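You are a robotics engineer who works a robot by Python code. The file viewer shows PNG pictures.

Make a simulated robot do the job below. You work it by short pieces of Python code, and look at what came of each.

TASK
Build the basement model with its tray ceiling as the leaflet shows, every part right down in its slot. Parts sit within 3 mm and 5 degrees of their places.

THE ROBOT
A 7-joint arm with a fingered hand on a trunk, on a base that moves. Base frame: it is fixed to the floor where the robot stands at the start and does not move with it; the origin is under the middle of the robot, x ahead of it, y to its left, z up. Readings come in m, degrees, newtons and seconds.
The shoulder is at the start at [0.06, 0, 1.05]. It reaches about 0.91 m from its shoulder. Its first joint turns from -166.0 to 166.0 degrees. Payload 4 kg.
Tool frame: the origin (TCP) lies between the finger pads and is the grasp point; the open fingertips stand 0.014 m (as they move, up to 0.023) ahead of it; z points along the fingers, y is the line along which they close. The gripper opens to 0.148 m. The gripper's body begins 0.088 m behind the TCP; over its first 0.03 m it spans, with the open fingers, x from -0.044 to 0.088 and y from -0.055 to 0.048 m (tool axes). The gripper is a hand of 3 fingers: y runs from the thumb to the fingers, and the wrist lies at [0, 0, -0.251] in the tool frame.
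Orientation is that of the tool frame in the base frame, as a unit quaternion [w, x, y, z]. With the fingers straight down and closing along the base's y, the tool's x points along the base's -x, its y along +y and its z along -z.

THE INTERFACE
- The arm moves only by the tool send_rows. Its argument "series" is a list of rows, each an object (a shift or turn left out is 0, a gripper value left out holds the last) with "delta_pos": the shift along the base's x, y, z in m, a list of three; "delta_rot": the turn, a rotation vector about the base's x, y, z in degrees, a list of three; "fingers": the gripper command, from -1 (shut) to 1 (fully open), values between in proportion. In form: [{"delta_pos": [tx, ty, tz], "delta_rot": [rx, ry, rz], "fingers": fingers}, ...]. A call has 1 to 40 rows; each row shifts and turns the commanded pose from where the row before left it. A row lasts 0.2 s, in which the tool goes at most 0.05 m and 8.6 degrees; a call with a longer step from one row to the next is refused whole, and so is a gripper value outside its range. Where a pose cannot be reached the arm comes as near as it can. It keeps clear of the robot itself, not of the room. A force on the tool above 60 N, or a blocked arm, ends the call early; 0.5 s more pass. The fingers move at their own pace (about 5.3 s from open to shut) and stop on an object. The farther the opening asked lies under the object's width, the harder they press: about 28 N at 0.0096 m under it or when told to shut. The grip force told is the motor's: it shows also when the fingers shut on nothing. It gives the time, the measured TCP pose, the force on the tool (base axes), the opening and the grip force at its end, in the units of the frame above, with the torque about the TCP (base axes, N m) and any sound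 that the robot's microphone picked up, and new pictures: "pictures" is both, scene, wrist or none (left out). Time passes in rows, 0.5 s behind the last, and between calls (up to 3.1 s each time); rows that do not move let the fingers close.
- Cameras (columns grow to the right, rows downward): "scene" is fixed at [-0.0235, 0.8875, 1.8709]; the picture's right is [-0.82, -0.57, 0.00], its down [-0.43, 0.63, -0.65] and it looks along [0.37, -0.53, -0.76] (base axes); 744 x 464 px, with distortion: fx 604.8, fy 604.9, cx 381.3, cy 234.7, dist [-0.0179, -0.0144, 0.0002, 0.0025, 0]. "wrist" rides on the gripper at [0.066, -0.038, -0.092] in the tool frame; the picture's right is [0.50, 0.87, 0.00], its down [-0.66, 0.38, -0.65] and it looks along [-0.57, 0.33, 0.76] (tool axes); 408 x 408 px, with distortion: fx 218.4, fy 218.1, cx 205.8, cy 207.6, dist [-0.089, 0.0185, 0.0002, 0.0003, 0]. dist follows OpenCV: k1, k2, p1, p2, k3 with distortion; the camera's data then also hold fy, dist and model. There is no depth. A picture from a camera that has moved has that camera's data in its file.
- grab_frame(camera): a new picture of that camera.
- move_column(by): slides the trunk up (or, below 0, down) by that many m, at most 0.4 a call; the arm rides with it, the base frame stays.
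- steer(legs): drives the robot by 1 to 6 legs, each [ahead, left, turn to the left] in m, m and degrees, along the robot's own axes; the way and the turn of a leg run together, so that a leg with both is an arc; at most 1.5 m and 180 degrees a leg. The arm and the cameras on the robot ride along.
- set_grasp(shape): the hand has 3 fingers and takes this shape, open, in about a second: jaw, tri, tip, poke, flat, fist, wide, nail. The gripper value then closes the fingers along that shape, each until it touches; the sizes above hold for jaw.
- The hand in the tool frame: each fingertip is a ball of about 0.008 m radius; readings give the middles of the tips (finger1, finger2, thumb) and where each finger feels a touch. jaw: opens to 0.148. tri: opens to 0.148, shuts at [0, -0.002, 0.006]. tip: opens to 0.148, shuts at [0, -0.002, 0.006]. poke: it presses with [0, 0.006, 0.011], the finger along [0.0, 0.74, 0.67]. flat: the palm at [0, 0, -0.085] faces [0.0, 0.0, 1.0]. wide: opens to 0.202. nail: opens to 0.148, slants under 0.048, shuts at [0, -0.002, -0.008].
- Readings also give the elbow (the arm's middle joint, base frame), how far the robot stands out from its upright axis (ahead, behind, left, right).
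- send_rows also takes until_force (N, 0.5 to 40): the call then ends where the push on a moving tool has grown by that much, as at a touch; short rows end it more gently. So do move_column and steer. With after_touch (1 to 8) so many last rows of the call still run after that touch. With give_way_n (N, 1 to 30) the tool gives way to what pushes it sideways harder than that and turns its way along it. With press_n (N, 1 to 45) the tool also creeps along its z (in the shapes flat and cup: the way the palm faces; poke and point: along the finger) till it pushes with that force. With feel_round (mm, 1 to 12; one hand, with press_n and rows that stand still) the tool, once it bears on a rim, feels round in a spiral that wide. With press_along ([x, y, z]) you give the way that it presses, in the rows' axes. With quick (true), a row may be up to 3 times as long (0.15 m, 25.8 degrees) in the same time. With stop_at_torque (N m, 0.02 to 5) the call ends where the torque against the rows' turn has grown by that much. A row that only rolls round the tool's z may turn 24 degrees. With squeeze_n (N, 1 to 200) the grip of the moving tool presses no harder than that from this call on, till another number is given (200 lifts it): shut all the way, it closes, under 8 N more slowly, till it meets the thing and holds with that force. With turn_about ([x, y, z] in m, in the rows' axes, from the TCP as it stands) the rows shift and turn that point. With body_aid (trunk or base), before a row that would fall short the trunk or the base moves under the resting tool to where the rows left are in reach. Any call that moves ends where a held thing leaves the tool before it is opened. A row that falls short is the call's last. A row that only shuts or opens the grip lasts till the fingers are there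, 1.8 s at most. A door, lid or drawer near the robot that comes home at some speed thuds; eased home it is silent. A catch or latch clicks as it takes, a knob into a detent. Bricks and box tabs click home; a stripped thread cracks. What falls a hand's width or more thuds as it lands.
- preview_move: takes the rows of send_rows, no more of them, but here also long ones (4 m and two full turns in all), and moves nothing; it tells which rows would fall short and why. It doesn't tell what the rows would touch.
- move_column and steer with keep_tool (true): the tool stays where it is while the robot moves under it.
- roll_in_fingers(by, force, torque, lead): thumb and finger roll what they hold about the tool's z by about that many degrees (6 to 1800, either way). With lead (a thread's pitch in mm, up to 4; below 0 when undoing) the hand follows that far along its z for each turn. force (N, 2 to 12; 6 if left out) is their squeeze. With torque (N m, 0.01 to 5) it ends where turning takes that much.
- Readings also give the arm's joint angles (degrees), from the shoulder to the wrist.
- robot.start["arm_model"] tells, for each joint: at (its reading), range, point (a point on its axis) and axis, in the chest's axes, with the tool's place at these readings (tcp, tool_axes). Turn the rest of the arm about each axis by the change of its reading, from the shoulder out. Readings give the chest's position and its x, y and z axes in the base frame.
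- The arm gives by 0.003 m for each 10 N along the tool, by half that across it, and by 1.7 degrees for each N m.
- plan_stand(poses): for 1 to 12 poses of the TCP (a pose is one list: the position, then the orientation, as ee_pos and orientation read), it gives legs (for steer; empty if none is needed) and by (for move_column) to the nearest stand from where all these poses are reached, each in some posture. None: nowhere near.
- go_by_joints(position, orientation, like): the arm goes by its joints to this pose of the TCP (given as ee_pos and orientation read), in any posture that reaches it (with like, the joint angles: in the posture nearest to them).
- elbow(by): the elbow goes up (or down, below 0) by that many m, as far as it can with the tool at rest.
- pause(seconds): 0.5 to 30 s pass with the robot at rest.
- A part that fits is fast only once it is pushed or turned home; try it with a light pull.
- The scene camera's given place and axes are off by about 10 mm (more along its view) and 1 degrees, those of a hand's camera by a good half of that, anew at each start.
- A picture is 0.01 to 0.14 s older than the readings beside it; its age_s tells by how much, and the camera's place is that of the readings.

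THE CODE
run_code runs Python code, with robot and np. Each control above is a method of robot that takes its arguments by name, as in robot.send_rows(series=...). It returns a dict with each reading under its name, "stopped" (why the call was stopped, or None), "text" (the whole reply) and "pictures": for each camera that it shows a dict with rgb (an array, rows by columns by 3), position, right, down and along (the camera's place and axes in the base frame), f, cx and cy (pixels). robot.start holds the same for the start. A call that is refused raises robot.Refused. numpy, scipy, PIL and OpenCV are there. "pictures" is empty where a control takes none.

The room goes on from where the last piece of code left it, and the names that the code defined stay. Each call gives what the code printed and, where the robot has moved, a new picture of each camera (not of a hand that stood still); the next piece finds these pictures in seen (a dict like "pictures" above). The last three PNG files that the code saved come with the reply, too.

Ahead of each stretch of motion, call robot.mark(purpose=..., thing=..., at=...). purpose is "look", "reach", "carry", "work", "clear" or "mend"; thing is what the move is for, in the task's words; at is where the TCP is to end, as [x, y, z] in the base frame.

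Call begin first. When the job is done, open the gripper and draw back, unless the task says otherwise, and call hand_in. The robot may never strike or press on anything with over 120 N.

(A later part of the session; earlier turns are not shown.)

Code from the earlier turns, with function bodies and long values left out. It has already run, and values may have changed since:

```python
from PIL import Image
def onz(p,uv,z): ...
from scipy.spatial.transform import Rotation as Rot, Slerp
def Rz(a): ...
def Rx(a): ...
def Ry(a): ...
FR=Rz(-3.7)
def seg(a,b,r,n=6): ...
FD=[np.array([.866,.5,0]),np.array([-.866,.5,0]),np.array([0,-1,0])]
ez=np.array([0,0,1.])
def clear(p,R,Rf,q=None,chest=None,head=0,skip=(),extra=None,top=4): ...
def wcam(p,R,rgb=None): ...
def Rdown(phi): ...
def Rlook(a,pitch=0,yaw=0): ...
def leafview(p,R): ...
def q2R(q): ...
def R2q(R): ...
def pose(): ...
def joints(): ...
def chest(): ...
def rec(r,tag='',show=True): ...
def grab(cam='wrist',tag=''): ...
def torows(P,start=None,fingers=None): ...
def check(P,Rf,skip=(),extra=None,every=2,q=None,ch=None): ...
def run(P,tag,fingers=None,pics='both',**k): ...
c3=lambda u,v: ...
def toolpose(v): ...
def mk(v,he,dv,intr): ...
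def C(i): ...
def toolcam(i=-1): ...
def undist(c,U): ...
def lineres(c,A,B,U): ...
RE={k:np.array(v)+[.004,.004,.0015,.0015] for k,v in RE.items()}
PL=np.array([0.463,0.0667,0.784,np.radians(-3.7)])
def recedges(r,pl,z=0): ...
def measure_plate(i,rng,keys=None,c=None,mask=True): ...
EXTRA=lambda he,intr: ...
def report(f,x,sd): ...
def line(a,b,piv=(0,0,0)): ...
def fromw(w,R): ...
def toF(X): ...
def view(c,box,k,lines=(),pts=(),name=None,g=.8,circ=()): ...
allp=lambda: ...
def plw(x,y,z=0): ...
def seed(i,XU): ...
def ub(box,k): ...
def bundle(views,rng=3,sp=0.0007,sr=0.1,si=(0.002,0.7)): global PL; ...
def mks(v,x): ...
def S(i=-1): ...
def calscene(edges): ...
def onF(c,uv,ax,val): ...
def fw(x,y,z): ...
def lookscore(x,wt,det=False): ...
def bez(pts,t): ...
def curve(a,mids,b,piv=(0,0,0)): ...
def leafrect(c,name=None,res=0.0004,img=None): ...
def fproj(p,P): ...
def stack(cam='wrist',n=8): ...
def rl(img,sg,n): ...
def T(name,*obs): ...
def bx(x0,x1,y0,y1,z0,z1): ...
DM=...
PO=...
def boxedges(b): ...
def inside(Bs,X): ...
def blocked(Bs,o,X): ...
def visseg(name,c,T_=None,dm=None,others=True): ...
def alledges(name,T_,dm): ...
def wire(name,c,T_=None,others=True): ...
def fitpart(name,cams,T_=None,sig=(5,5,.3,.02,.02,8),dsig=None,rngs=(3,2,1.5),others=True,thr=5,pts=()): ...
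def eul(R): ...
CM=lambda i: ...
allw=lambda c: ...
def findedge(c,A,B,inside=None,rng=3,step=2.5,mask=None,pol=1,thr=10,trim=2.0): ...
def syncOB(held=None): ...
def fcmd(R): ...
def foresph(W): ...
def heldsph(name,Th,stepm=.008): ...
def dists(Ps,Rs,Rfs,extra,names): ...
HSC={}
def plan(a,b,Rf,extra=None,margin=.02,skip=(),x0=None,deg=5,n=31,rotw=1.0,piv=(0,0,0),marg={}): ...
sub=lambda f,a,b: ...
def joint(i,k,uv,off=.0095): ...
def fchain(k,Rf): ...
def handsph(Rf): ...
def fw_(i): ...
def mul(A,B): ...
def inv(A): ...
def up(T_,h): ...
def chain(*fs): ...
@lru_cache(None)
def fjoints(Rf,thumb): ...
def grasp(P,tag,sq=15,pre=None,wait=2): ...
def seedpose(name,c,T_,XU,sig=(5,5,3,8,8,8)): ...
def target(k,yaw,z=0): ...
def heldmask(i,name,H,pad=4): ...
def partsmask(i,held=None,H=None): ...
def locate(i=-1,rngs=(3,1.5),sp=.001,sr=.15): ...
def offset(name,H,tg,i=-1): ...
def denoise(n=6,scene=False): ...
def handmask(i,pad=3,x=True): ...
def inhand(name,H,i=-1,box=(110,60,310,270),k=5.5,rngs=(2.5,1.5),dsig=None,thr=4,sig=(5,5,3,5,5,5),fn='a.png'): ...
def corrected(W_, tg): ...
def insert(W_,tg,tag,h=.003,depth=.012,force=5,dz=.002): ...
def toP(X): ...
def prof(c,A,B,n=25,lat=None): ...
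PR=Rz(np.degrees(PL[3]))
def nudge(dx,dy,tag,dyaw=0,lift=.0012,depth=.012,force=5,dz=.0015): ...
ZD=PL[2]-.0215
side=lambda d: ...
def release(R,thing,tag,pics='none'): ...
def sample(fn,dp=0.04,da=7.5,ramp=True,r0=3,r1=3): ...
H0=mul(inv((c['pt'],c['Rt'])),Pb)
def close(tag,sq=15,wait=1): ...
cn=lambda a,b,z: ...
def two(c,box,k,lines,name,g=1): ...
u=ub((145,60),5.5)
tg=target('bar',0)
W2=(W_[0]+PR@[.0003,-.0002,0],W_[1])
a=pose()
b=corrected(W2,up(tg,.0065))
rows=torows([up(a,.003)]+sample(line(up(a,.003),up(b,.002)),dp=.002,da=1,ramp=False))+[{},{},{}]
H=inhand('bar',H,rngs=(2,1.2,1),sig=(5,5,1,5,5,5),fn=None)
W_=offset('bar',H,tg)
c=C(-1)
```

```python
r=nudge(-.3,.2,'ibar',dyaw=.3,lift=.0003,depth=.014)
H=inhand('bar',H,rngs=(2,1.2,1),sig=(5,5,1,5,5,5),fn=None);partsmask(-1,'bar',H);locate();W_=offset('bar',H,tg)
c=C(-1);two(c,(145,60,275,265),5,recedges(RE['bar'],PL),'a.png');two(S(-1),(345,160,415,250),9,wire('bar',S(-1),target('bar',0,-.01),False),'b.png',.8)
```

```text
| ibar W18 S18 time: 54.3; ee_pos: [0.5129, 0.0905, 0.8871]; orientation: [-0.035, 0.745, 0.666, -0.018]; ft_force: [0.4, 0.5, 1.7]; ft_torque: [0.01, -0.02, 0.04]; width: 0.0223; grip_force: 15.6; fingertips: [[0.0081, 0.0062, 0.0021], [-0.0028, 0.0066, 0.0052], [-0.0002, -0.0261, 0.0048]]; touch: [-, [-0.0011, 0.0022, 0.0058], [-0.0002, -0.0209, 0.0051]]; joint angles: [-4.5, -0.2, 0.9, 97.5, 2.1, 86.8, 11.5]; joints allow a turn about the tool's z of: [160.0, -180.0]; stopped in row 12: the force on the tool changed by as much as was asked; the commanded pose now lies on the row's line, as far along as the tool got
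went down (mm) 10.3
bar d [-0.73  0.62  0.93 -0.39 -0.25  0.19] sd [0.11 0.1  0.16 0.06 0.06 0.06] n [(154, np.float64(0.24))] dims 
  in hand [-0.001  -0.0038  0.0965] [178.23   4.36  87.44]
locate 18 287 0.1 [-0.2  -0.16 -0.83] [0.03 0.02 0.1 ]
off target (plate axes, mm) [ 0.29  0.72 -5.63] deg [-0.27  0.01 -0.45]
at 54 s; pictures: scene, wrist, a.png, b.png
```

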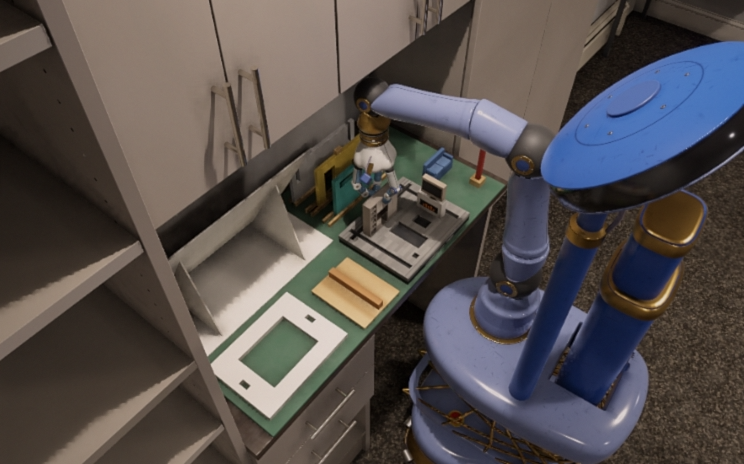

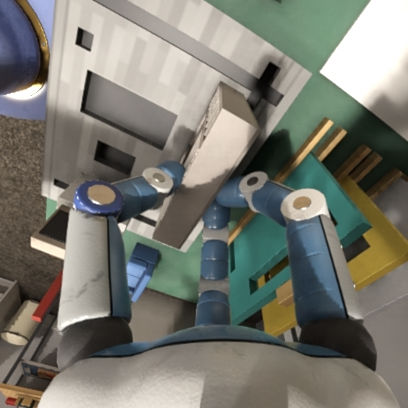

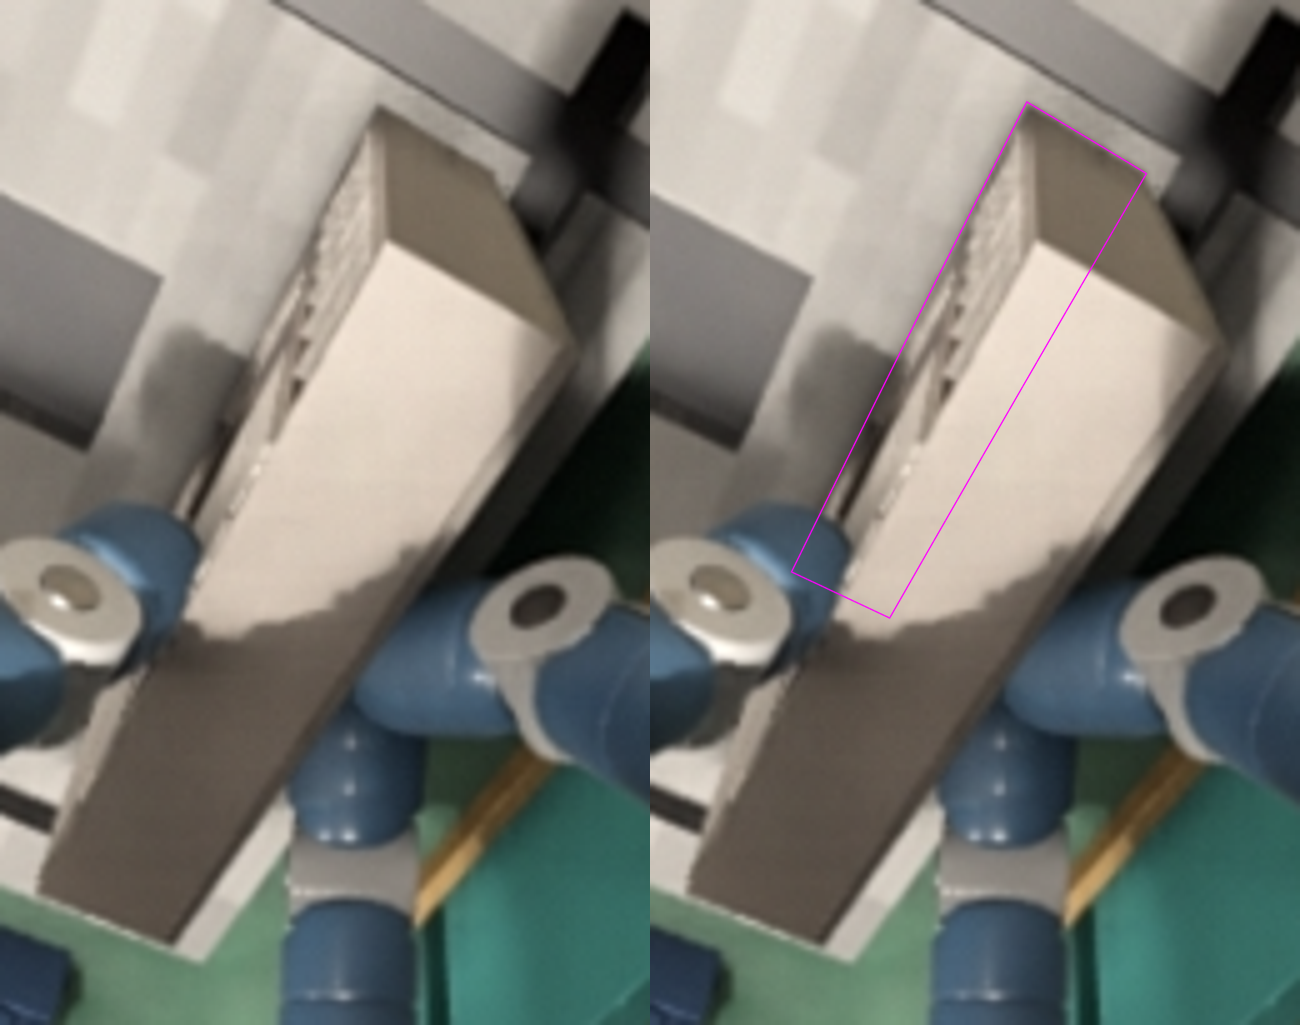

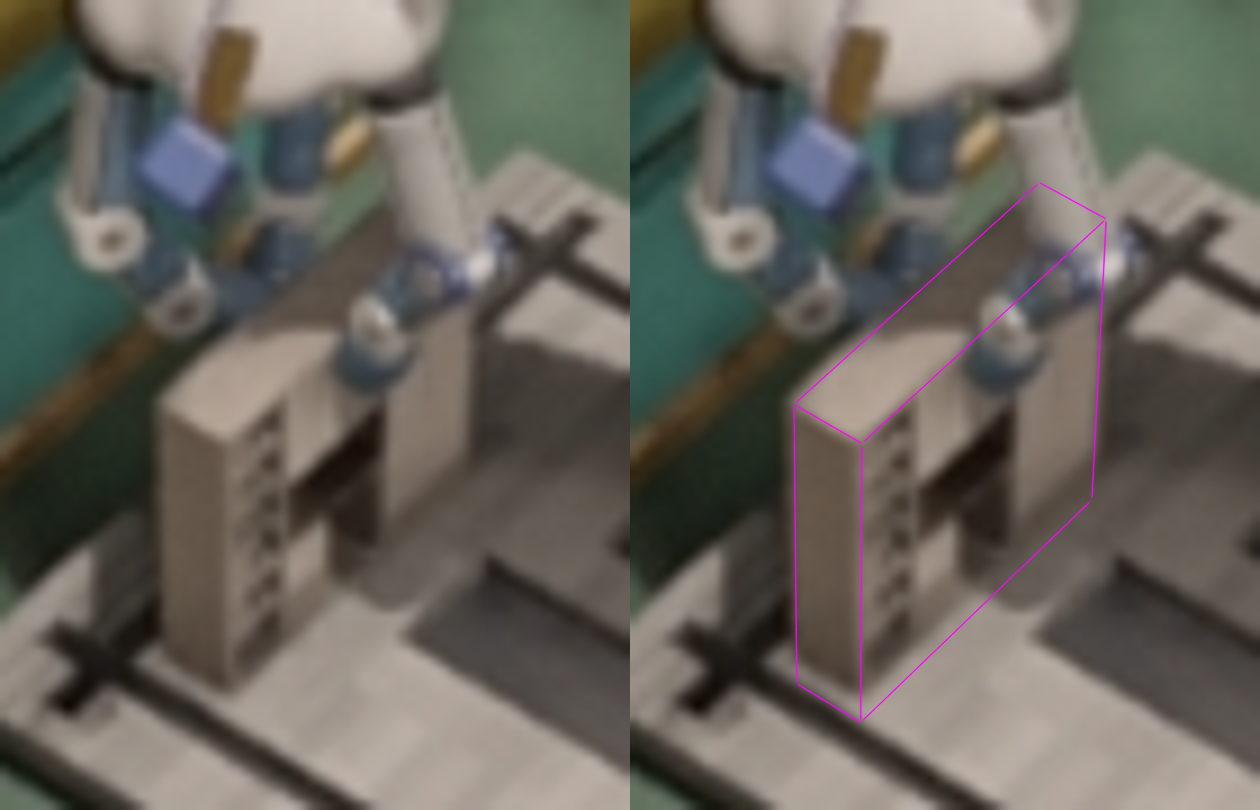

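```python
for i in (7,8,9,13,14,15):
    for k in('table','grey'):
        print(i,end=' ');fitpart(k,[CM(i)],sig=(5,5,8,.1,.1,.3),rngs=(4,2,1.5),others=False)
dm=DM['bar'].copy()
Hs=mul(inv((c['pt'],c['Rt'])),target('bar',0,-.01));print(Hs[0]);inhand('bar',Hs,rngs=(3,2,1.2),sig=(2,2,.1,2,2,2),dsig=[2,2,.1],fn=None)
PO['bar']=target('bar',0,-.01);PO['table']=(fw(.2743,.128,ZD),FR@Rz(13.5));syncOB()
def tgrasp(tilt,hz=.019,dy=0,yaw=0):
    R=Rz(yaw)@Ry(-tilt)@Rdown(90);return np.array([0,dy,hz])-R@np.array([0,-.0064,.006]),R
for tilt in (0,8,12,16):
  for dy in (0,.002):
    g=tgrasp(tilt,dy=dy)
    print(tilt,dy,'pick',clear(*mul(PO['table'],g),.033,skip=('table#0','desk'),top=3),'\n      place',clear(*mul(target('table',-90,-.006),g),.025,skip=('table#0',),top=4),clear(*mul(target('table',-90,-.006),g),.03,skip=('table#0','plate'),top=1))
```

```text
7 table d [ 1.17 -0.98 -0.34 -0.03 -0.03 -0.16] sd [0.47 0.14 0.72 0.1  0.1  0.23] n [(71, np.float64(0.2))] dims 
7 grey d [ 1.26 -0.39 -0.63 -0.21 -0.03 -0.14] sd [0.86 0.1  0.43 0.06 0.1  0.23] n [(137, np.float64(0.18))] dims 
8 table d [ 0.11 -0.1  -1.    0.01 -0.02  0.09] sd [0.17 0.09 0.44 0.09 0.09 0.19] n [(90, np.float64(0.15))] dims 
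8 grey d [ 0.84  0.53 -1.35  0.06 -0.    0.24] sd [3.87 0.11 5.05 0.08 0.1  0.25] n [(65, np.float64(0.25))] dims 
9 table d [ 0.36 -0.11 -0.48 -0.03 -0.07 -0.16] sd [0.26 0.14 0.66 0.1  0.1  0.22] n [(81, np.float64(0.22))] dims 
9 grey d [ 0.26 -0.02 -0.24  0.03 -0.   -0.04] sd [1.11 0.1  1.38 0.07 0.1  0.25] n [(79, np.float64(0.08))] dims 
13 table d [ 1.07 -1.08 -3.52 -0.1  -0.01 -0.26] sd [0.07 0.08 0.39 0.1  0.1  0.16] n [(87, np.float64(0.14))] dims 
13 grey d [ 3.03  0.29 -1.01  0.11 -0.39 -0.29] sd [0.19 0.07 0.17 0.04 0.04 0.13] n [(211, np.float64(0.21))] dims 
14 table d [ 1.02 -1.08 -2.98 -0.11 -0.02 -0.29] sd [0.07 0.08 0.4  0.1  0.1  0.17] n [(86, np.float64(0.14))] dims 
14 grey d [ 2.91  0.36 -0.76  0.14 -0.41 -0.15] sd [0.2  0.08 0.18 0.04 0.05 0.13] n [(218, np.float64(0.21))] dims 
15 table d [-0.18 -0.35 -2.28 -0.09 -0.01 -0.19] sd [0.07 0.09 0.53 0.1  0.1  0.19] n [(72, np.float64(0.13))] dims 
15 grey d [ 1.52  0.84 -1.17  0.08 -0.44 -0.19] sd [0.27 0.09 0.28 0.05 0.07 0.17] n [(182, np.float64(0.26))] dims 
[-0.0018 -0.0037  0.1009]
bar d [-0.75  0.12 -0.01  0.04 -0.11  0.42] sd [0.13 0.11 0.1  0.06 0.06 0.06] n [(149, np.float64(0.18))] dims [ 20.  100.8 104. ]
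  in hand [-0.0025 -0.0036  0.1009] [178.36   4.31  87.4 ]
0 0 pick [(-0.0081, 'fing', 'yellow#2'), (-0.0048, 'fing', 'yellow#0'), (-0.0016, 'tip', 'rack')] 
      place [(-0.0048, 'fing', 'fire#0'), (-0.0001, 'tip', 'fire#0'), (0.0006, 'fing', 'fire#1'), (0.0045, 'tip', 'plate')] [(-0.0051, 'fing', 'fire#0')]
0 0.002 pick [(-0.01, 'fing', 'yellow#2'), (-0.0064, 'fing', 'yellow#0'), (-0.0016, 'tip', 'rack')] 
      place [(-0.0039, 'fing', 'fire#0'), (-0.0001, 'tip', 'fire#0'), (0.0016, 'fing', 'fire#1'), (0.0045, 'tip', 'plate')] [(-0.0041, 'fing', 'fire#0')]
8 0 pick [(-0.0026, 'fing', 'yellow#2'), (-0.0005, 'fing', 'yellow#0'), (0.0016, 'tip', 'rack')] 
      place [(0.0003, 'cam', 'bar#0'), (0.0003, 'fing', 'fire#0'), (0.0019, 'tip', 'plate'), (0.0026, 'tip', 'fire#0')] [(-0.0015, 'fing', 'fire#0')]
8 0.002 pick [(-0.0031, 'fing', 'yellow#2'), (-0.0016, 'fing', 'yellow#0'), (0.0016, 'tip', 'rack')] 
      place [(0.0003, 'cam', 'bar#0'), (0.0005, 'fing', 'fire#0'), (0.0019, 'tip', 'plate'), (0.0026, 'tip', 'fire#0')] [(-0.0013, 'fing', 'fire#0')]
12 0 pick [(0.0012, 'fing', 'yellow#2'), (0.0022, 'fing', 'yellow#0'), (0.0031, 'tip', 'rack')] 
      place [(-0.0033, 'cam', 'bar#0'), (0.0006, 'tip', 'plate'), (0.0022, 'fing', 'fire#0'), (0.0042, 'tip', 'fire#0')] [(-0.0033, 'cam', 'bar#0')]
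12 0.002 pick [(0.0008, 'fing', 'yellow#2'), (0.0012, 'fing', 'yellow#0'), (0.0031, 'tip', 'rack')] 
      place [(-0.0033, 'cam', 'bar#0'), (0.0006, 'tip', 'plate'), (0.0022, 'fing', 'fire#0'), (0.0042, 'tip', 'fire#0')] [(-0.0033, 'cam', 'bar#0')]
16 0 pick [(0.0044, 'fing', 'yellow#0'), (0.0047, 'tip', 'rack'), (0.0048, 'fing', 'yellow#2')] 
      place [(-0.0073, 'cam', 'bar#0'), (-0.0006, 'tip', 'plate'), (0.0038, 'fing', 'fire#0'), (0.0058, 'tip', 'fire#0')] [(-0.0073, 'cam', 'bar#0')]
16 0.002 pick [(0.0032, 'fing', 'yellow#0'), (0.0039, 'fing', 'yellow#2'), (0.0047, 'tip', 'rack')] 
      place [(-0.0073, 'cam', 'bar#0'), (-0.0006, 'tip', 'plate'), (0.0038, 'fing', 'fire#0'), (0.0058, 'tip', 'fire#0')] [(-0.0073, 'cam', 'bar#0')]
at 54 s; pictures: none, as the robot has not moved
```

```python
def handsph(Rf):
    d={};ch=[fchain(k,Rf) for k in range(3)]
    d['fing']=np.array(sum([seg(c[0],c[1],.010,8)+seg(c[1],c[2],.009,7) for c in ch],[]))
    d['tip']=np.array(sum([seg(c[2],c[3],.008,5) for c in ch],[]))
    d['palm']=np.array(sum([seg(FD[k]*.038+z*ez,FD[k-1]*.038+z*ez,.013,7) for k in range(3) for z in(-.101,-.12)],[])+[[0,0,-.12,.032]]+seg([0,0,-.15],[0,0,-.22],.036))
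    d['cam']=np.array([[.079,-.046,-.115,.017],[.055,-.032,-.122,.012]])
    d['wrist']=np.array([[0,0,-.251,.04]])
    return d
HSC.clear()
def tgrasp(tilt,lean=0,hz=.018,dy=0,yaw=0):
    R=Rz(yaw)@Rx(lean)@Ry(-tilt)@Rdown(90);return np.array([0,dy,hz])-R@np.array([0,-.0064,.006]),R
for tilt in (10,13,16):
  for lean in (0,4):
    g=tgrasp(tilt,lean,hz=.017)
    print(tilt,lean,'tips z',[round((g[0]+g[1]@(f*.0257+.006*ez))[2],4) for f in FD],'pick',clear(*mul(PO['table'],g),.033,skip=('table#0',),top=3),'\n      place',clear(*mul(target('table',-90,-.003),g),.025,skip=('table#0',),top=4),clear(*mul(target('table',-90,-.003),g),.031,skip=('table#0','plate'),top=1))
```

```text
10 0 tips z [np.float64(0.0203), np.float64(0.0203), np.float64(0.0136)] pick [(0.0007, 'fing', 'yellow#2'), (0.0008, 'tip', 'rack'), (0.0021, 'fing', 'yellow#0')] 
      place [(0.0028, 'tip', 'plate'), (0.0029, 'fing', 'fire#0'), (0.0039, 'tip', 'fire#0'), (0.0085, 'fing', 'fire#1')] [(0.0004, 'fing', 'fire#0')]
10 4 tips z [np.float64(0.0219), np.float64(0.0188), np.float64(0.0137)] pick [(0.0026, 'fing', 'yellow#2'), (0.0028, 'tip', 'rack'), (0.0044, 'fing', 'yellow#0')] 
      place [(0.0028, 'tip', 'plate'), (0.0029, 'fing', 'fire#0'), (0.0039, 'tip', 'fire#0'), (0.0081, 'fing', 'fire#1')] [(0.0004, 'fing', 'fire#0')]
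13 0 tips z [np.float64(0.0213), np.float64(0.0213), np.float64(0.0127)] pick [(0.002, 'tip', 'rack'), (0.003, 'tip', 'desk'), (0.0036, 'fing', 'yellow#2')] 
      place [(0.0018, 'tip', 'plate'), (0.0041, 'fing', 'fire#0'), (0.0051, 'tip', 'fire#0'), (0.0101, 'fing', 'fire#1')] [(0.0016, 'fing', 'fire#0')]
13 4 tips z [np.float64(0.0229), np.float64(0.0198), np.float64(0.0127)] pick [(0.003, 'tip', 'desk'), (0.004, 'tip', 'rack'), (0.0052, 'fing', 'yellow#2')] 
      place [(0.0018, 'tip', 'plate'), (0.0041, 'fing', 'fire#0'), (0.0051, 'tip', 'fire#0'), (0.0096, 'fing', 'fire#1')] [(0.0016, 'fing', 'fire#0')]
16 0 tips z [np.float64(0.0223), np.float64(0.0223), np.float64(0.0117)] pick [(0.0017, 'tip', 'desk'), (0.0032, 'tip', 'rack'), (0.0059, 'fing', 'yellow#0')] 
      place [(0.0009, 'tip', 'plate'), (0.0053, 'fing', 'fire#0'), (0.0063, 'tip', 'fire#0'), (0.0084, 'cam', 'bar#0')] [(0.0029, 'fing', 'fire#0')]
16 4 tips z [np.float64(0.0238), np.float64(0.0207), np.float64(0.0117)] pick [(0.0017, 'tip', 'desk'), (0.0052, 'tip', 'rack'), (0.0075, 'fing', 'yellow#0')] 
      place [(0.0009, 'tip', 'plate'), (0.0053, 'fing', 'fire#0'), (0.0063, 'tip', 'fire#0'), (0.011, 'fing', 'fire#1')] [(0.0029, 'fing', 'fire#0')]
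at 54 s; pictures: none, as the robot has not moved
```

```python
r=release(.033,'bar cabinet','rbar')
gT=tgrasp(11,2,hz=.018);Gt=mul(PO['table'],gT);Vt=(Gt[0]+FR@[-.004,-.010,.03],Gt[1])
f7=plan(pose(),Vt,.032,margin=.016,x0=[0,-.01,.04,0,0,0],rotw=1.5,deg=6)
P=sample(f7,dp=.024,da=6.5,r0=4,r1=5);check(P,.032,every=2);
```

```text
| rbar W18 S18 time: 55.9; ee_pos: [0.5128, 0.0904, 0.8867]; orientation: [-0.036, 0.745, 0.666, -0.019]; ft_force: [-0.2, -0.4, 0.0]; mean force: [0.1, 0.14, 0.51]; ft_torque: [-0.03, 0.03, 0.0]; width: 0.0497; grip_force: 0.1; fingertips: [[0.0271, 0.0157, 0.0052], [-0.0278, 0.0162, 0.0064], [0.0005, -0.0329, 0.006]]; joint angles: [-4.5, -0.2, 0.9, 97.5, 2.1, 86.8, 11.6]; joints allow a turn about the tool's z of: [160.0, -180.0]
min clearances [('bar#0', (0.0028), (0.0)), ('yellow#2', (0.0134), (1.0)), ('cab', (0.0153), (0.12)), ('teal#2', (0.0158), (0.61)), ('table#0', (0.0179), (1.0)), ('yellow#0', (0.0199), (1.0))] q6 104.0 L 0.553 len 0.308
    [0.15  0.323 0.887] tilt 5.0;    [0.154 0.278 0.91 ] tilt 15.0;    [0.164 0.235 0.908] tilt 18.0;    [0.175 0.193 0.898] tilt 18.0;    [0.188 0.157 0.886] tilt 14.0;    [0.205 0.128 0.874] tilt 10.0;    [0.225 0.111 0.863] tilt 7.0;    [0.249 0.108 0.849] tilt 7.0;    [0.275 0.119 0.83 ] tilt 11.0;
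0 [0.512 0.086 0.89 ] [-4.  0.  0. 96.  3. 89. 10.] 0.0 [(0.003, 'tip', 'bar#0'), (0.0158, 'fing', 'bar#0'), (0.0257, 'fore', 'cab')]
2 [0.512 0.062 0.905] [-1.  4. -2. 90.  5. 97.  2.] 0.0 [(0.01, 'tip', 'bar#0'), (0.0144, 'fore', 'cab'), (0.0171, 'wrist', 'cab')]
4 [0.518 0.017 0.911] [  5.  10.  -5.  83.   6. 104.  -9.] 0.0 [(0.0142, 'fore', 'cab'), (0.0181, 'wrist', 'cab'), (0.0189, 'tip', 'bar#0')]
6 [ 0.526 -0.027  0.902] [ 10.  13.  -7.  81.   6. 104. -18.] 0.0 [(0.0222, 'fore', 'cab'), (0.0278, 'wrist', 'cab'), (0.0329, 'tip', 'fire#1')]
8 [ 0.537 -0.069  0.889] [ 14.  15.  -9.  80.   6. 100. -26.] 0.0 [(0.029, 'fing', 'teal#2'), (0.0295, 'fore', 'cab'), (0.03, 'tip', 'teal#2')]
10 [ 0.555 -0.108  0.874] [ 17.  16. -10.  80.   7.  93. -33.] 0.0 [(0.0159, 'fing', 'teal#2'), (0.0182, 'tip', 'teal#2'), (0.037, 'fore', 'cab')]
12 [ 0.588 -0.131  0.855] [ 19.  16. -10.  83.   9.  81. -38.] 0.0 [(0.0244, 'fing', 'teal#2'), (0.0289, 'tip', 'teal#2'), (0.0435, 'tip', 'teal#0')]
14 [ 0.614 -0.126  0.838] [ 18.  16.  -9.  87.  11.  72. -39.] 0.0 [(0.023, 'fing', 'yellow#2'), (0.0236, 'fing', 'teal#2'), (0.0265, 'tip', 'table#0')]
16 [ 0.624 -0.121  0.83 ] [ 18.  16.  -9.  89.  11.  68. -39.] 0.0 [(0.0134, 'fing', 'yellow#2'), (0.0179, 'tip', 'table#0'), (0.0182, 'tip', 'yellow#2')]
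at 56 s; pictures: scene, wrist
```

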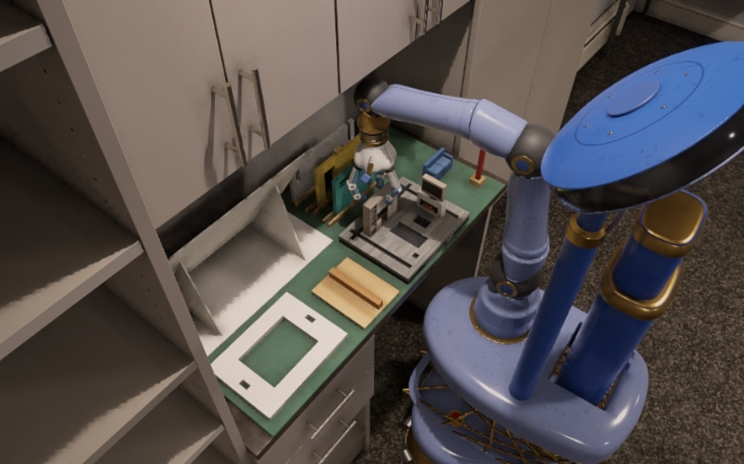

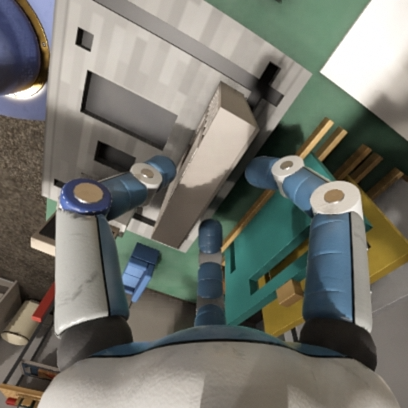

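```python
a=pose();P2=[up(a,.004)]+[(np.r_[p[:2],max(p[2],a[0][2]+.011+.004*i)],R) if i<2 else (p,R) for i,(p,R) in enumerate(P)]
robot.mark(purpose='reach',thing='coffee table',at=Gt[0].tolist())
r=run(P2,'Vt',fingers=fcmd(.0315));denoise(4)
Tt,_=fitpart('table',[CM(-1)],sig=(5,5,8,.1,.1,2),rngs=(4,2,1.5),others=False);print(toF(Tt[0]),eul(FR.T@Tt[1]))
Tt,_=fitpart('table',[CM(-1)],sig=(5,5,.3,.1,.1,2),rngs=(4,2,1.5),others=False,dsig=1.5);print(toF(Tt[0]),eul(FR.T@Tt[1]))
view(C(-1),(0,0,408,408),3,allw(C(-1)),name='a.png',g=.6);
```

```text
| Vt W19 S19 time: 60.0; ee_pos: [0.6247, -0.1201, 0.8295]; orientation: [0.05, 0.64, 0.762, 0.085]; ft_force: [0.3, 1.0, 0.2]; ft_torque: [-0.01, 0.01, 0.0]; width: 0.0468; grip_force: 0.0; fingertips: [[0.0269, 0.0163, 0.0053], [-0.0274, 0.0156, 0.0059], [-0.0004, -0.0314, 0.0063]]; joint angles: [17.3, 15.5, -9.2, 88.9, 11.3, 68.3, -39.4]; joints allow a turn about the tool's z of: [220.0, -140.0]
table d [ 0.1  -0.59 -0.15 -0.03 -0.08 -0.06] sd [0.17 0.11 0.31 0.09 0.1  0.23] n [(93, np.float64(0.15))] dims 
[0.2744 0.1274 0.7747] [-0.04 -0.07 13.44]
table d [ 0.4  -0.87  0.    0.02 -0.03 -0.05] sd [0.19 0.15 0.3  0.1  0.1  0.23] n [(93, np.float64(0.13))] dims [23.5 39.4 25.6]
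[0.2748 0.1272 0.7749] [ 0.02 -0.03 13.45]
at 60 s; pictures: scene, wrist, a.png
```

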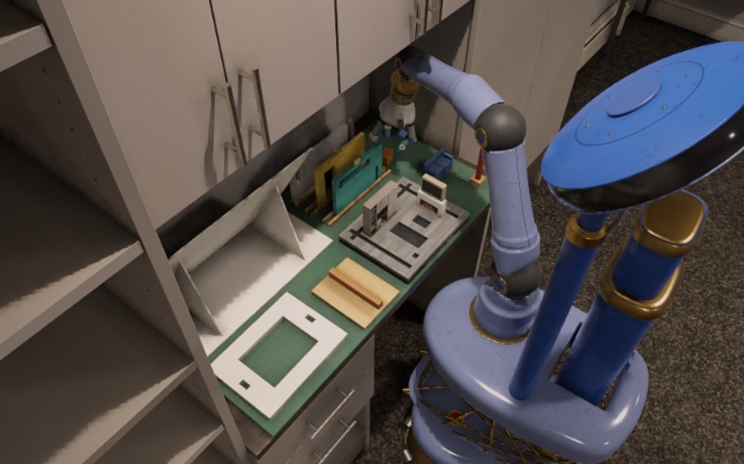

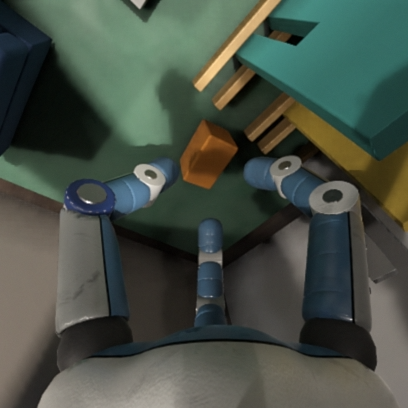

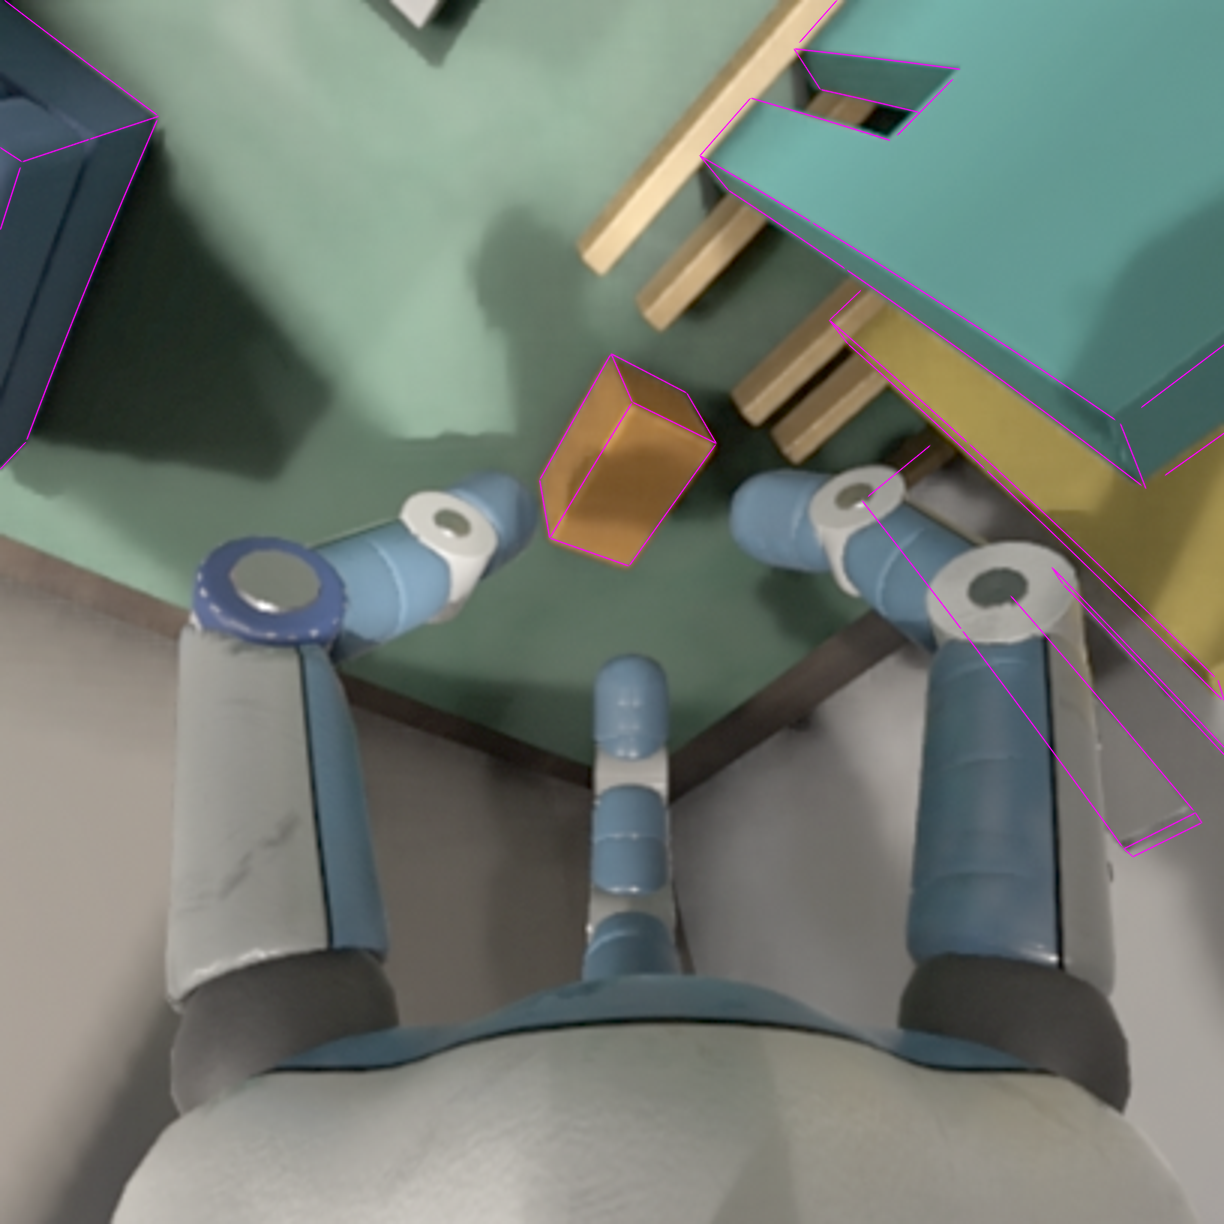

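```python
DM['table']=np.array([.0233,.0393,.026]);PO['table']=Tt
gT=tgrasp(11,2,hz=.017);c=C(-1);p,R=pose();Gt=mul(Tt,gT);Gt=(Gt[0]+p-c['pt'],Gt[1])
P=sample(curve(pose(),[Gt[0]+FR@[-.001,-.003,.018]],Gt),dp=.005,r0=1,r1=2)
r=run(P,'att',until_force=4);c=C(-1);H0=mul(inv((c['pt'],c['Rt'])),Tt)
TB=(150,120,270,250)
H0=inhand('table',H0,box=TB,k=8,rngs=(4,2,1.5),sig=(3,3,2,.3,.3,1),fn='b.png');print('wanted',inv(gT)[0])
```

```text
| att W20 S20 time: 61.7; ee_pos: [0.629, -0.1137, 0.7991]; orientation: [0.049, 0.641, 0.761, 0.084]; ft_force: [-0.7, 0.3, 0.0]; ft_torque: [0.01, -0.02, 0.0]; width: 0.0468; grip_force: 0.1; fingertips: [[0.0269, 0.0163, 0.0053], [-0.0274, 0.0156, 0.0059], [-0.0004, -0.0314, 0.0063]]; joint angles: [16.5, 16.7, -8.7, 92.7, 11.6, 63.1, -39.0]; joints allow a turn about the tool's z of: [250.0, -140.0]
table d [-0.47 -0.28  0.3  -0.13 -0.26 -0.03] sd [0.16 0.12 0.24 0.19 0.18 0.22] n [(105, np.float64(0.17))] dims 
  in hand [-0.0004 -0.01    0.0234] [177.73 -10.86  90.3 ]
wanted [-0.0006 -0.0096  0.0227]
at 62 s; pictures: scene, wrist, b.png
```

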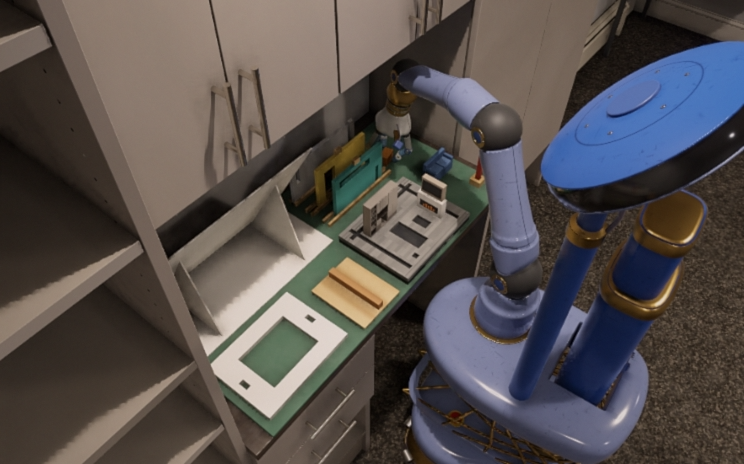

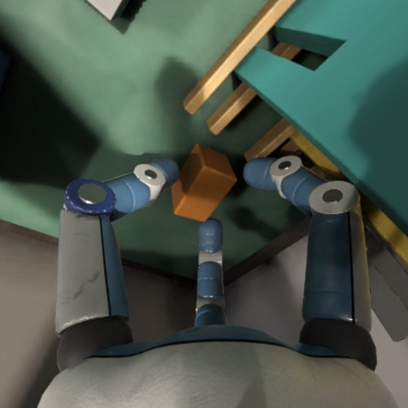

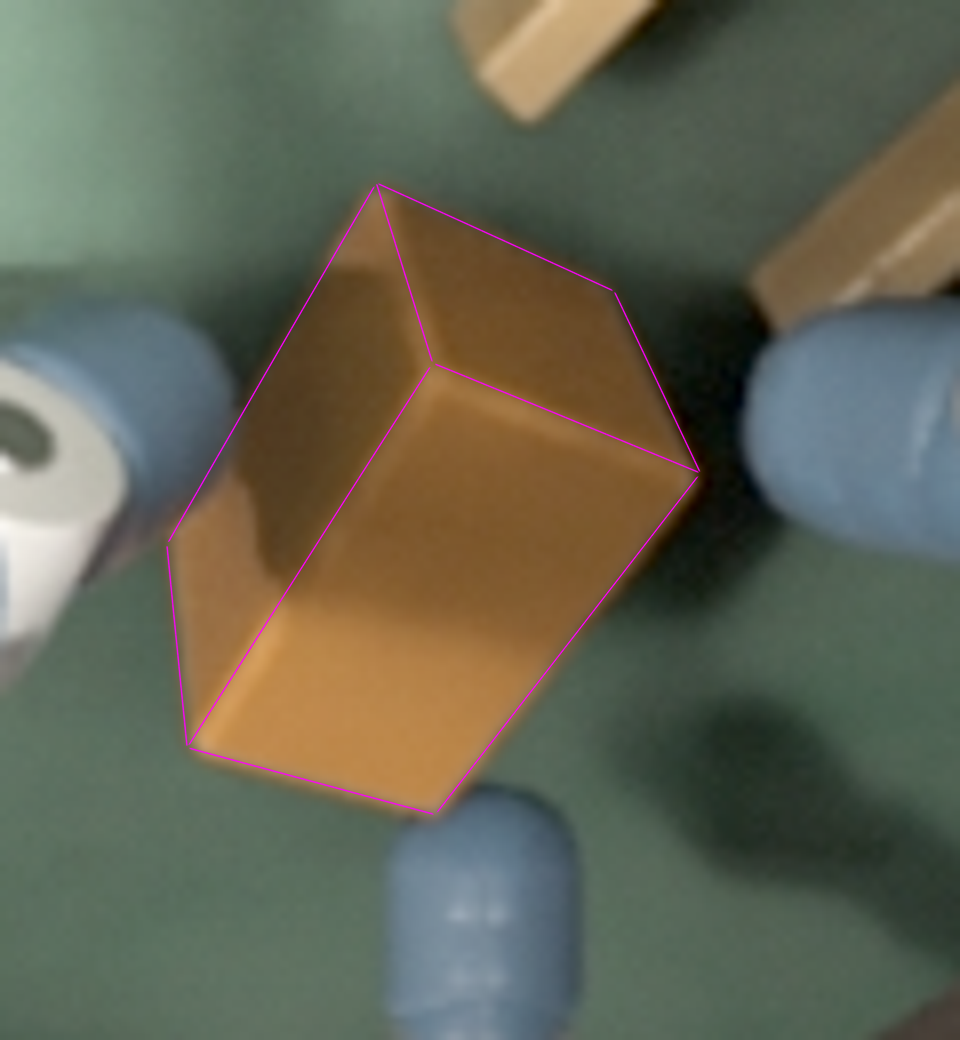

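```python
r=close('gtable',sq=6)
H=inhand('table',H0,box=TB,k=8,rngs=(4,2,1.5),sig=(3,3,2,5,5,5),fn='b.png')
```

```text
| gtable W21 S21 time: 63.2; ee_pos: [0.6291, -0.1137, 0.7995]; orientation: [0.05, 0.641, 0.761, 0.085]; ft_force: [0.1, 0.0, 1.8]; mean force: [0.07, 0.19, 0.0]; ft_torque: [0.02, -0.01, -0.02]; width: 0.0334; grip_force: 4.7; fingertips: [[0.02, 0.0138, 0.0054], [-0.0185, 0.0119, 0.0037], [0.0006, -0.0243, 0.0059]]; touch: [[0.0171, 0.0077, 0.0031], [-0.0186, 0.0045, 0.004], [-0.0003, -0.0181, 0.0065]]; joint angles: [16.5, 16.7, -8.7, 92.7, 11.6, 63.2, -39.0]; joints allow a turn about the tool's z of: [250.0, -140.0]
table d [-2.96  2.19 -2.08 -5.36 -4.13  5.38] sd [0.17 0.18 0.24 0.32 0.23 0.29] n [(75, np.float64(0.13))] dims 
  in hand [-0.0034 -0.0078  0.0213] [173.87  -5.27  96.23]
at 63 s; pictures: scene, wrist, b.png
```

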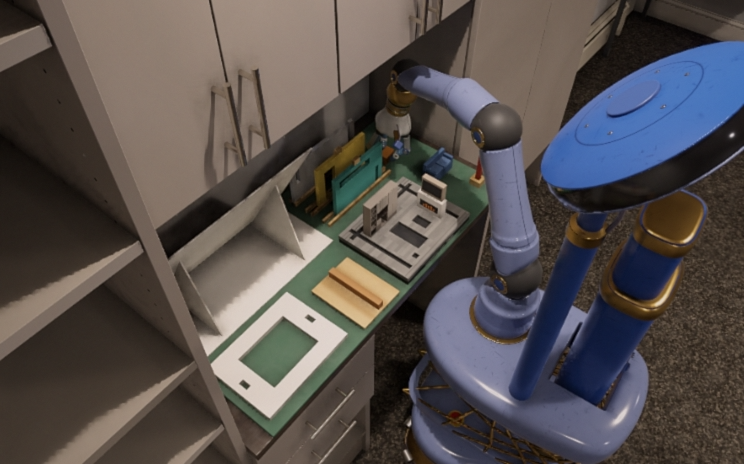

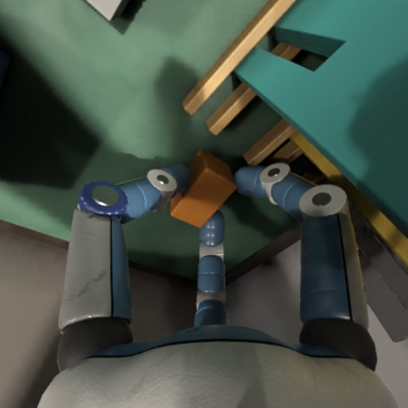

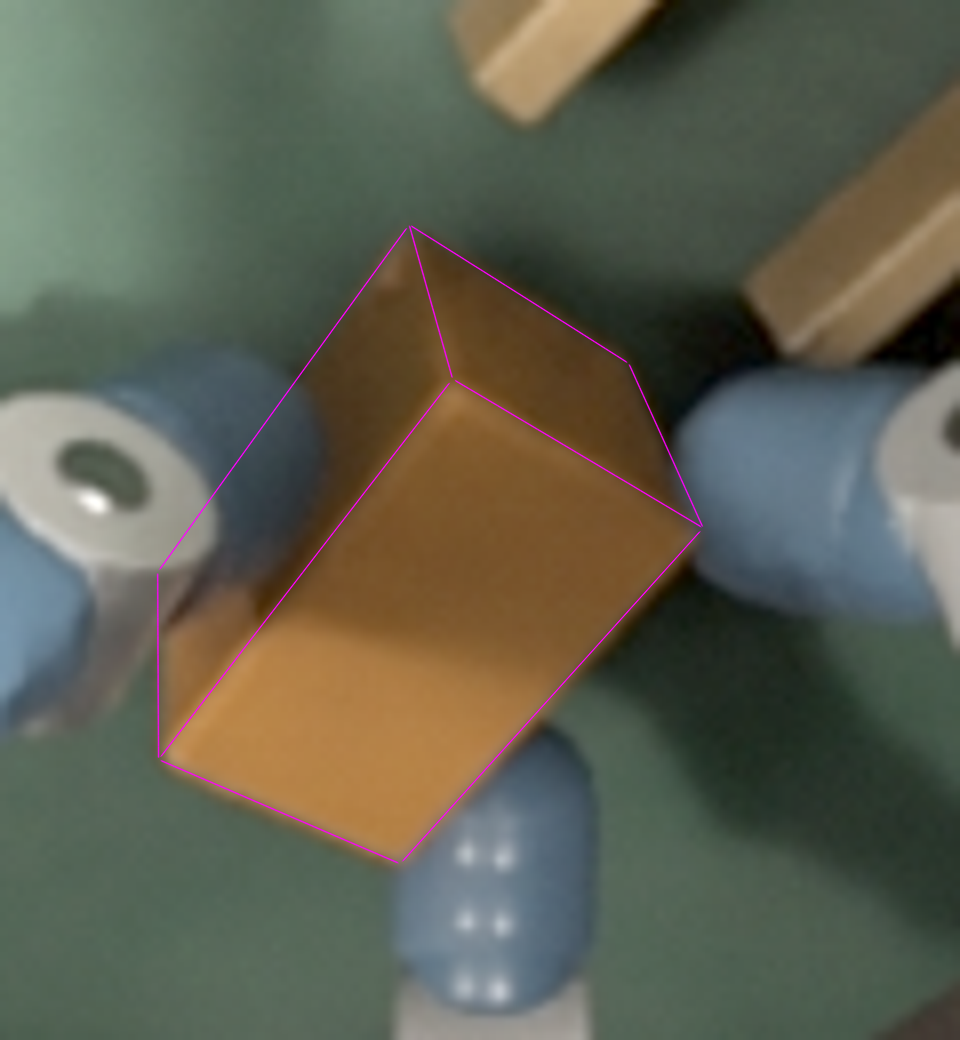

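```python
syncOB('table');tg=target('table',-90)
def placeopt(H,z=-.003):
    for tl in (0,3,6,9):
        Tt_=(tg[0]+[0,0,z],PR@Rx(-tl)@PR.T@tg[1]);T_=mul(Tt_,inv(H));print(tl,clear(*T_,.024,top=4),clear(*T_,.03,skip=('plate',),top=1))
placeopt(H)
Th=mul((tg[0]+PR@[-.004,.012,.022],PR@Rx(-6)@PR.T@tg[1]),inv(H));a=pose()
f8=plan(a,Th,.024,heldsph('table',H),margin=.016,x0=[-0.0,0,.12,0,0,0],rotw=1.5,marg={'cab':.014},deg=7,n=41)
P=sample(f8,dp=.024,da=6.5,r0=5,r1=6);check(P,.024,extra=heldsph('table',H));
```

```text
0 [(-0.0013, 'fing', 'fire#0'), (-0.0003, 'tip', 'fire#0'), (0.0028, 'tip', 'plate'), (0.0082, 'fing', 'fire#1')] [(-0.0011, 'fing', 'fire#0')]
3 [(0.0004, 'fing', 'fire#0'), (0.0014, 'tip', 'fire#0'), (0.0019, 'tip', 'plate'), (0.0097, 'fing', 'fire#1')] [(-0.0, 'fing', 'fire#0')]
6 [(0.0009, 'tip', 'plate'), (0.0022, 'fing', 'fire#0'), (0.0032, 'tip', 'fire#0'), (0.0111, 'fing', 'fire#1')] [(0.0013, 'fing', 'fire#0')]
9 [(-0.0001, 'tip', 'plate'), (0.004, 'fing', 'fire#0'), (0.005, 'tip', 'fire#0'), (0.0128, 'fing', 'fire#1')] [(0.0028, 'fing', 'fire#0')]
min clearances [('desk', (-0.0), (0.0)), ('rack', (0.0034), (0.0)), ('yellow#2', (0.0087), (0.0)), ('yellow#0', (0.0113), (0.0)), ('cab', (0.0139), (0.44)), ('fire#1', (0.0157), (0.74))] q6 81.0 L 0.508 len 0.38
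    [0.28  0.127 0.8  ] tilt 11.0;    [0.25  0.122 0.844] tilt 12.0;    [0.22  0.133 0.88 ] tilt 12.0;    [0.189 0.155 0.908] tilt 12.0;    [0.158 0.186 0.925] tilt 12.0;    [0.128 0.218 0.931] tilt 13.0;    [0.101 0.248 0.922] tilt 13.0;    [0.078 0.267 0.893] tilt 13.0;    [0.064 0.269 0.841] tilt 13.0;
0 [ 0.627 -0.115  0.803] [ 16.  16.  -9.  93.  12.  63. -38.] 0.0 [(0.0039, 'held', 'desk'), (0.0074, 'tip', 'rack'), (0.01, 'tip', 'desk')]
2 [ 0.614 -0.117  0.823] [ 16.  13. -10.  93.  11.  65. -33.] 0.0 [(0.0197, 'fing', 'yellow#2'), (0.0206, 'held', 'rack'), (0.0217, 'fing', 'teal#2')]
4 [ 0.59  -0.114  0.856] [ 15.   7. -11.  95.   8.  68. -21.] 0.0 [(0.0167, 'fing', 'teal#2'), (0.0233, 'tip', 'teal#2'), (0.0361, 'fing', 'yellow#2')]
6 [ 0.561 -0.098  0.889] [ 13.   1. -10.  97.   4.  71.  -4.] 0.0 [(0.0163, 'fing', 'teal#2'), (0.0173, 'tip', 'teal#2'), (0.0323, 'fore', 'cab')]
8 [ 0.533 -0.071  0.913] [ 11.  -6.  -7. 100.  -0.  74.  14.] 0.0 [(0.0144, 'wrist', 'cab'), (0.0147, 'fore', 'cab'), (0.0304, 'fore', 'h1')]
10 [ 0.504 -0.038  0.928] [ 11. -12.  -1. 103.  -4.  77.  33.] 0.0 [(0.0183, 'wrist', 'h1'), (0.0186, 'fore', 'h1'), (0.0216, 'wrist', 'cab')]
12 [ 0.476 -0.002  0.93 ] [ 12. -17.   6. 107.  -6.  80.  52.] 0.0 [(0.0182, 'held', 'fire#1'), (0.0288, 'wrist', 'h1'), (0.029, 'fore', 'h1')]
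14 [0.45  0.028 0.913] [ 13. -21.  13. 112.  -6.  80.  69.] 0.0 [(0.0174, 'tip', 'fire#1'), (0.0222, 'held', 'fire#1'), (0.0241, 'held', 'bar#0')]
16 [0.431 0.043 0.879] [ 15. -23.  17. 120.  -5.  77.  82.] 0.0 [(0.0159, 'fing', 'bar#0'), (0.0162, 'fing', 'fire#1'), (0.0169, 'tip', 'bar#0')]
18 [0.425 0.044 0.852] [ 16. -24.  19. 124.  -4.  73.  88.] 0.0 [(0.0186, 'fing', 'bar#0'), (0.0204, 'fing', 'fire#1'), (0.021, 'tip', 'fire#0')]
20 [0.423 0.042 0.841] [ 17. -24.  19. 126.  -4.  71.  90.] 0.0 [(0.0164, 'fing', 'fire#0'), (0.017, 'tip', 'fire#0'), (0.0189, 'fing', 'bar#0')]
at 63 s; pictures: none, as the robot has not moved
```

```python
robot.mark(purpose='carry',thing='coffee table',at=mul(up(tg,-.005),inv(H))[0].tolist())
r=run(sample(sub(f8,0,.16),dp=.02,da=6.5,r0=4,r1=2),'ltable')
H=inhand('table',H,box=TB,k=8,rngs=(4,2,1.5),sig=(3,3,2,5,5,5),fn='b.png')
```

```text
| ltable W22 S22 time: 64.9; ee_pos: [0.5921, -0.1136, 0.8544]; orientation: [0.054, 0.746, 0.659, 0.086]; ft_force: [0.2, -0.1, -0.4]; ft_torque: [0.01, -0.01, -0.02]; width: 0.0295; grip_force: 4.5; fingertips: [[0.0183, 0.0102, 0.005], [-0.0198, 0.0114, 0.005], [-0.0004, -0.0205, 0.0049]]; touch: [[0.0119, 0.0074, 0.0043], [-0.0174, 0.0051, 0.0051], [-0.0034, -0.0143, 0.0051]]; joint angles: [14.8, 8.4, -11.5, 93.9, 9.0, 68.6, -21.6]; joints allow a turn about the tool's z of: [200.0, -150.0]
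table d [-0.29 -1.68 -0.94 -6.34 -2.4   7.46] sd [0.76 2.01 0.85 3.61 0.85 2.76] n [(15, np.float64(0.56))] dims 
  in hand [-0.0037 -0.0095  0.0204] [172.61   1.38 103.75]
at 65 s; pictures: scene, wrist, b.png
```

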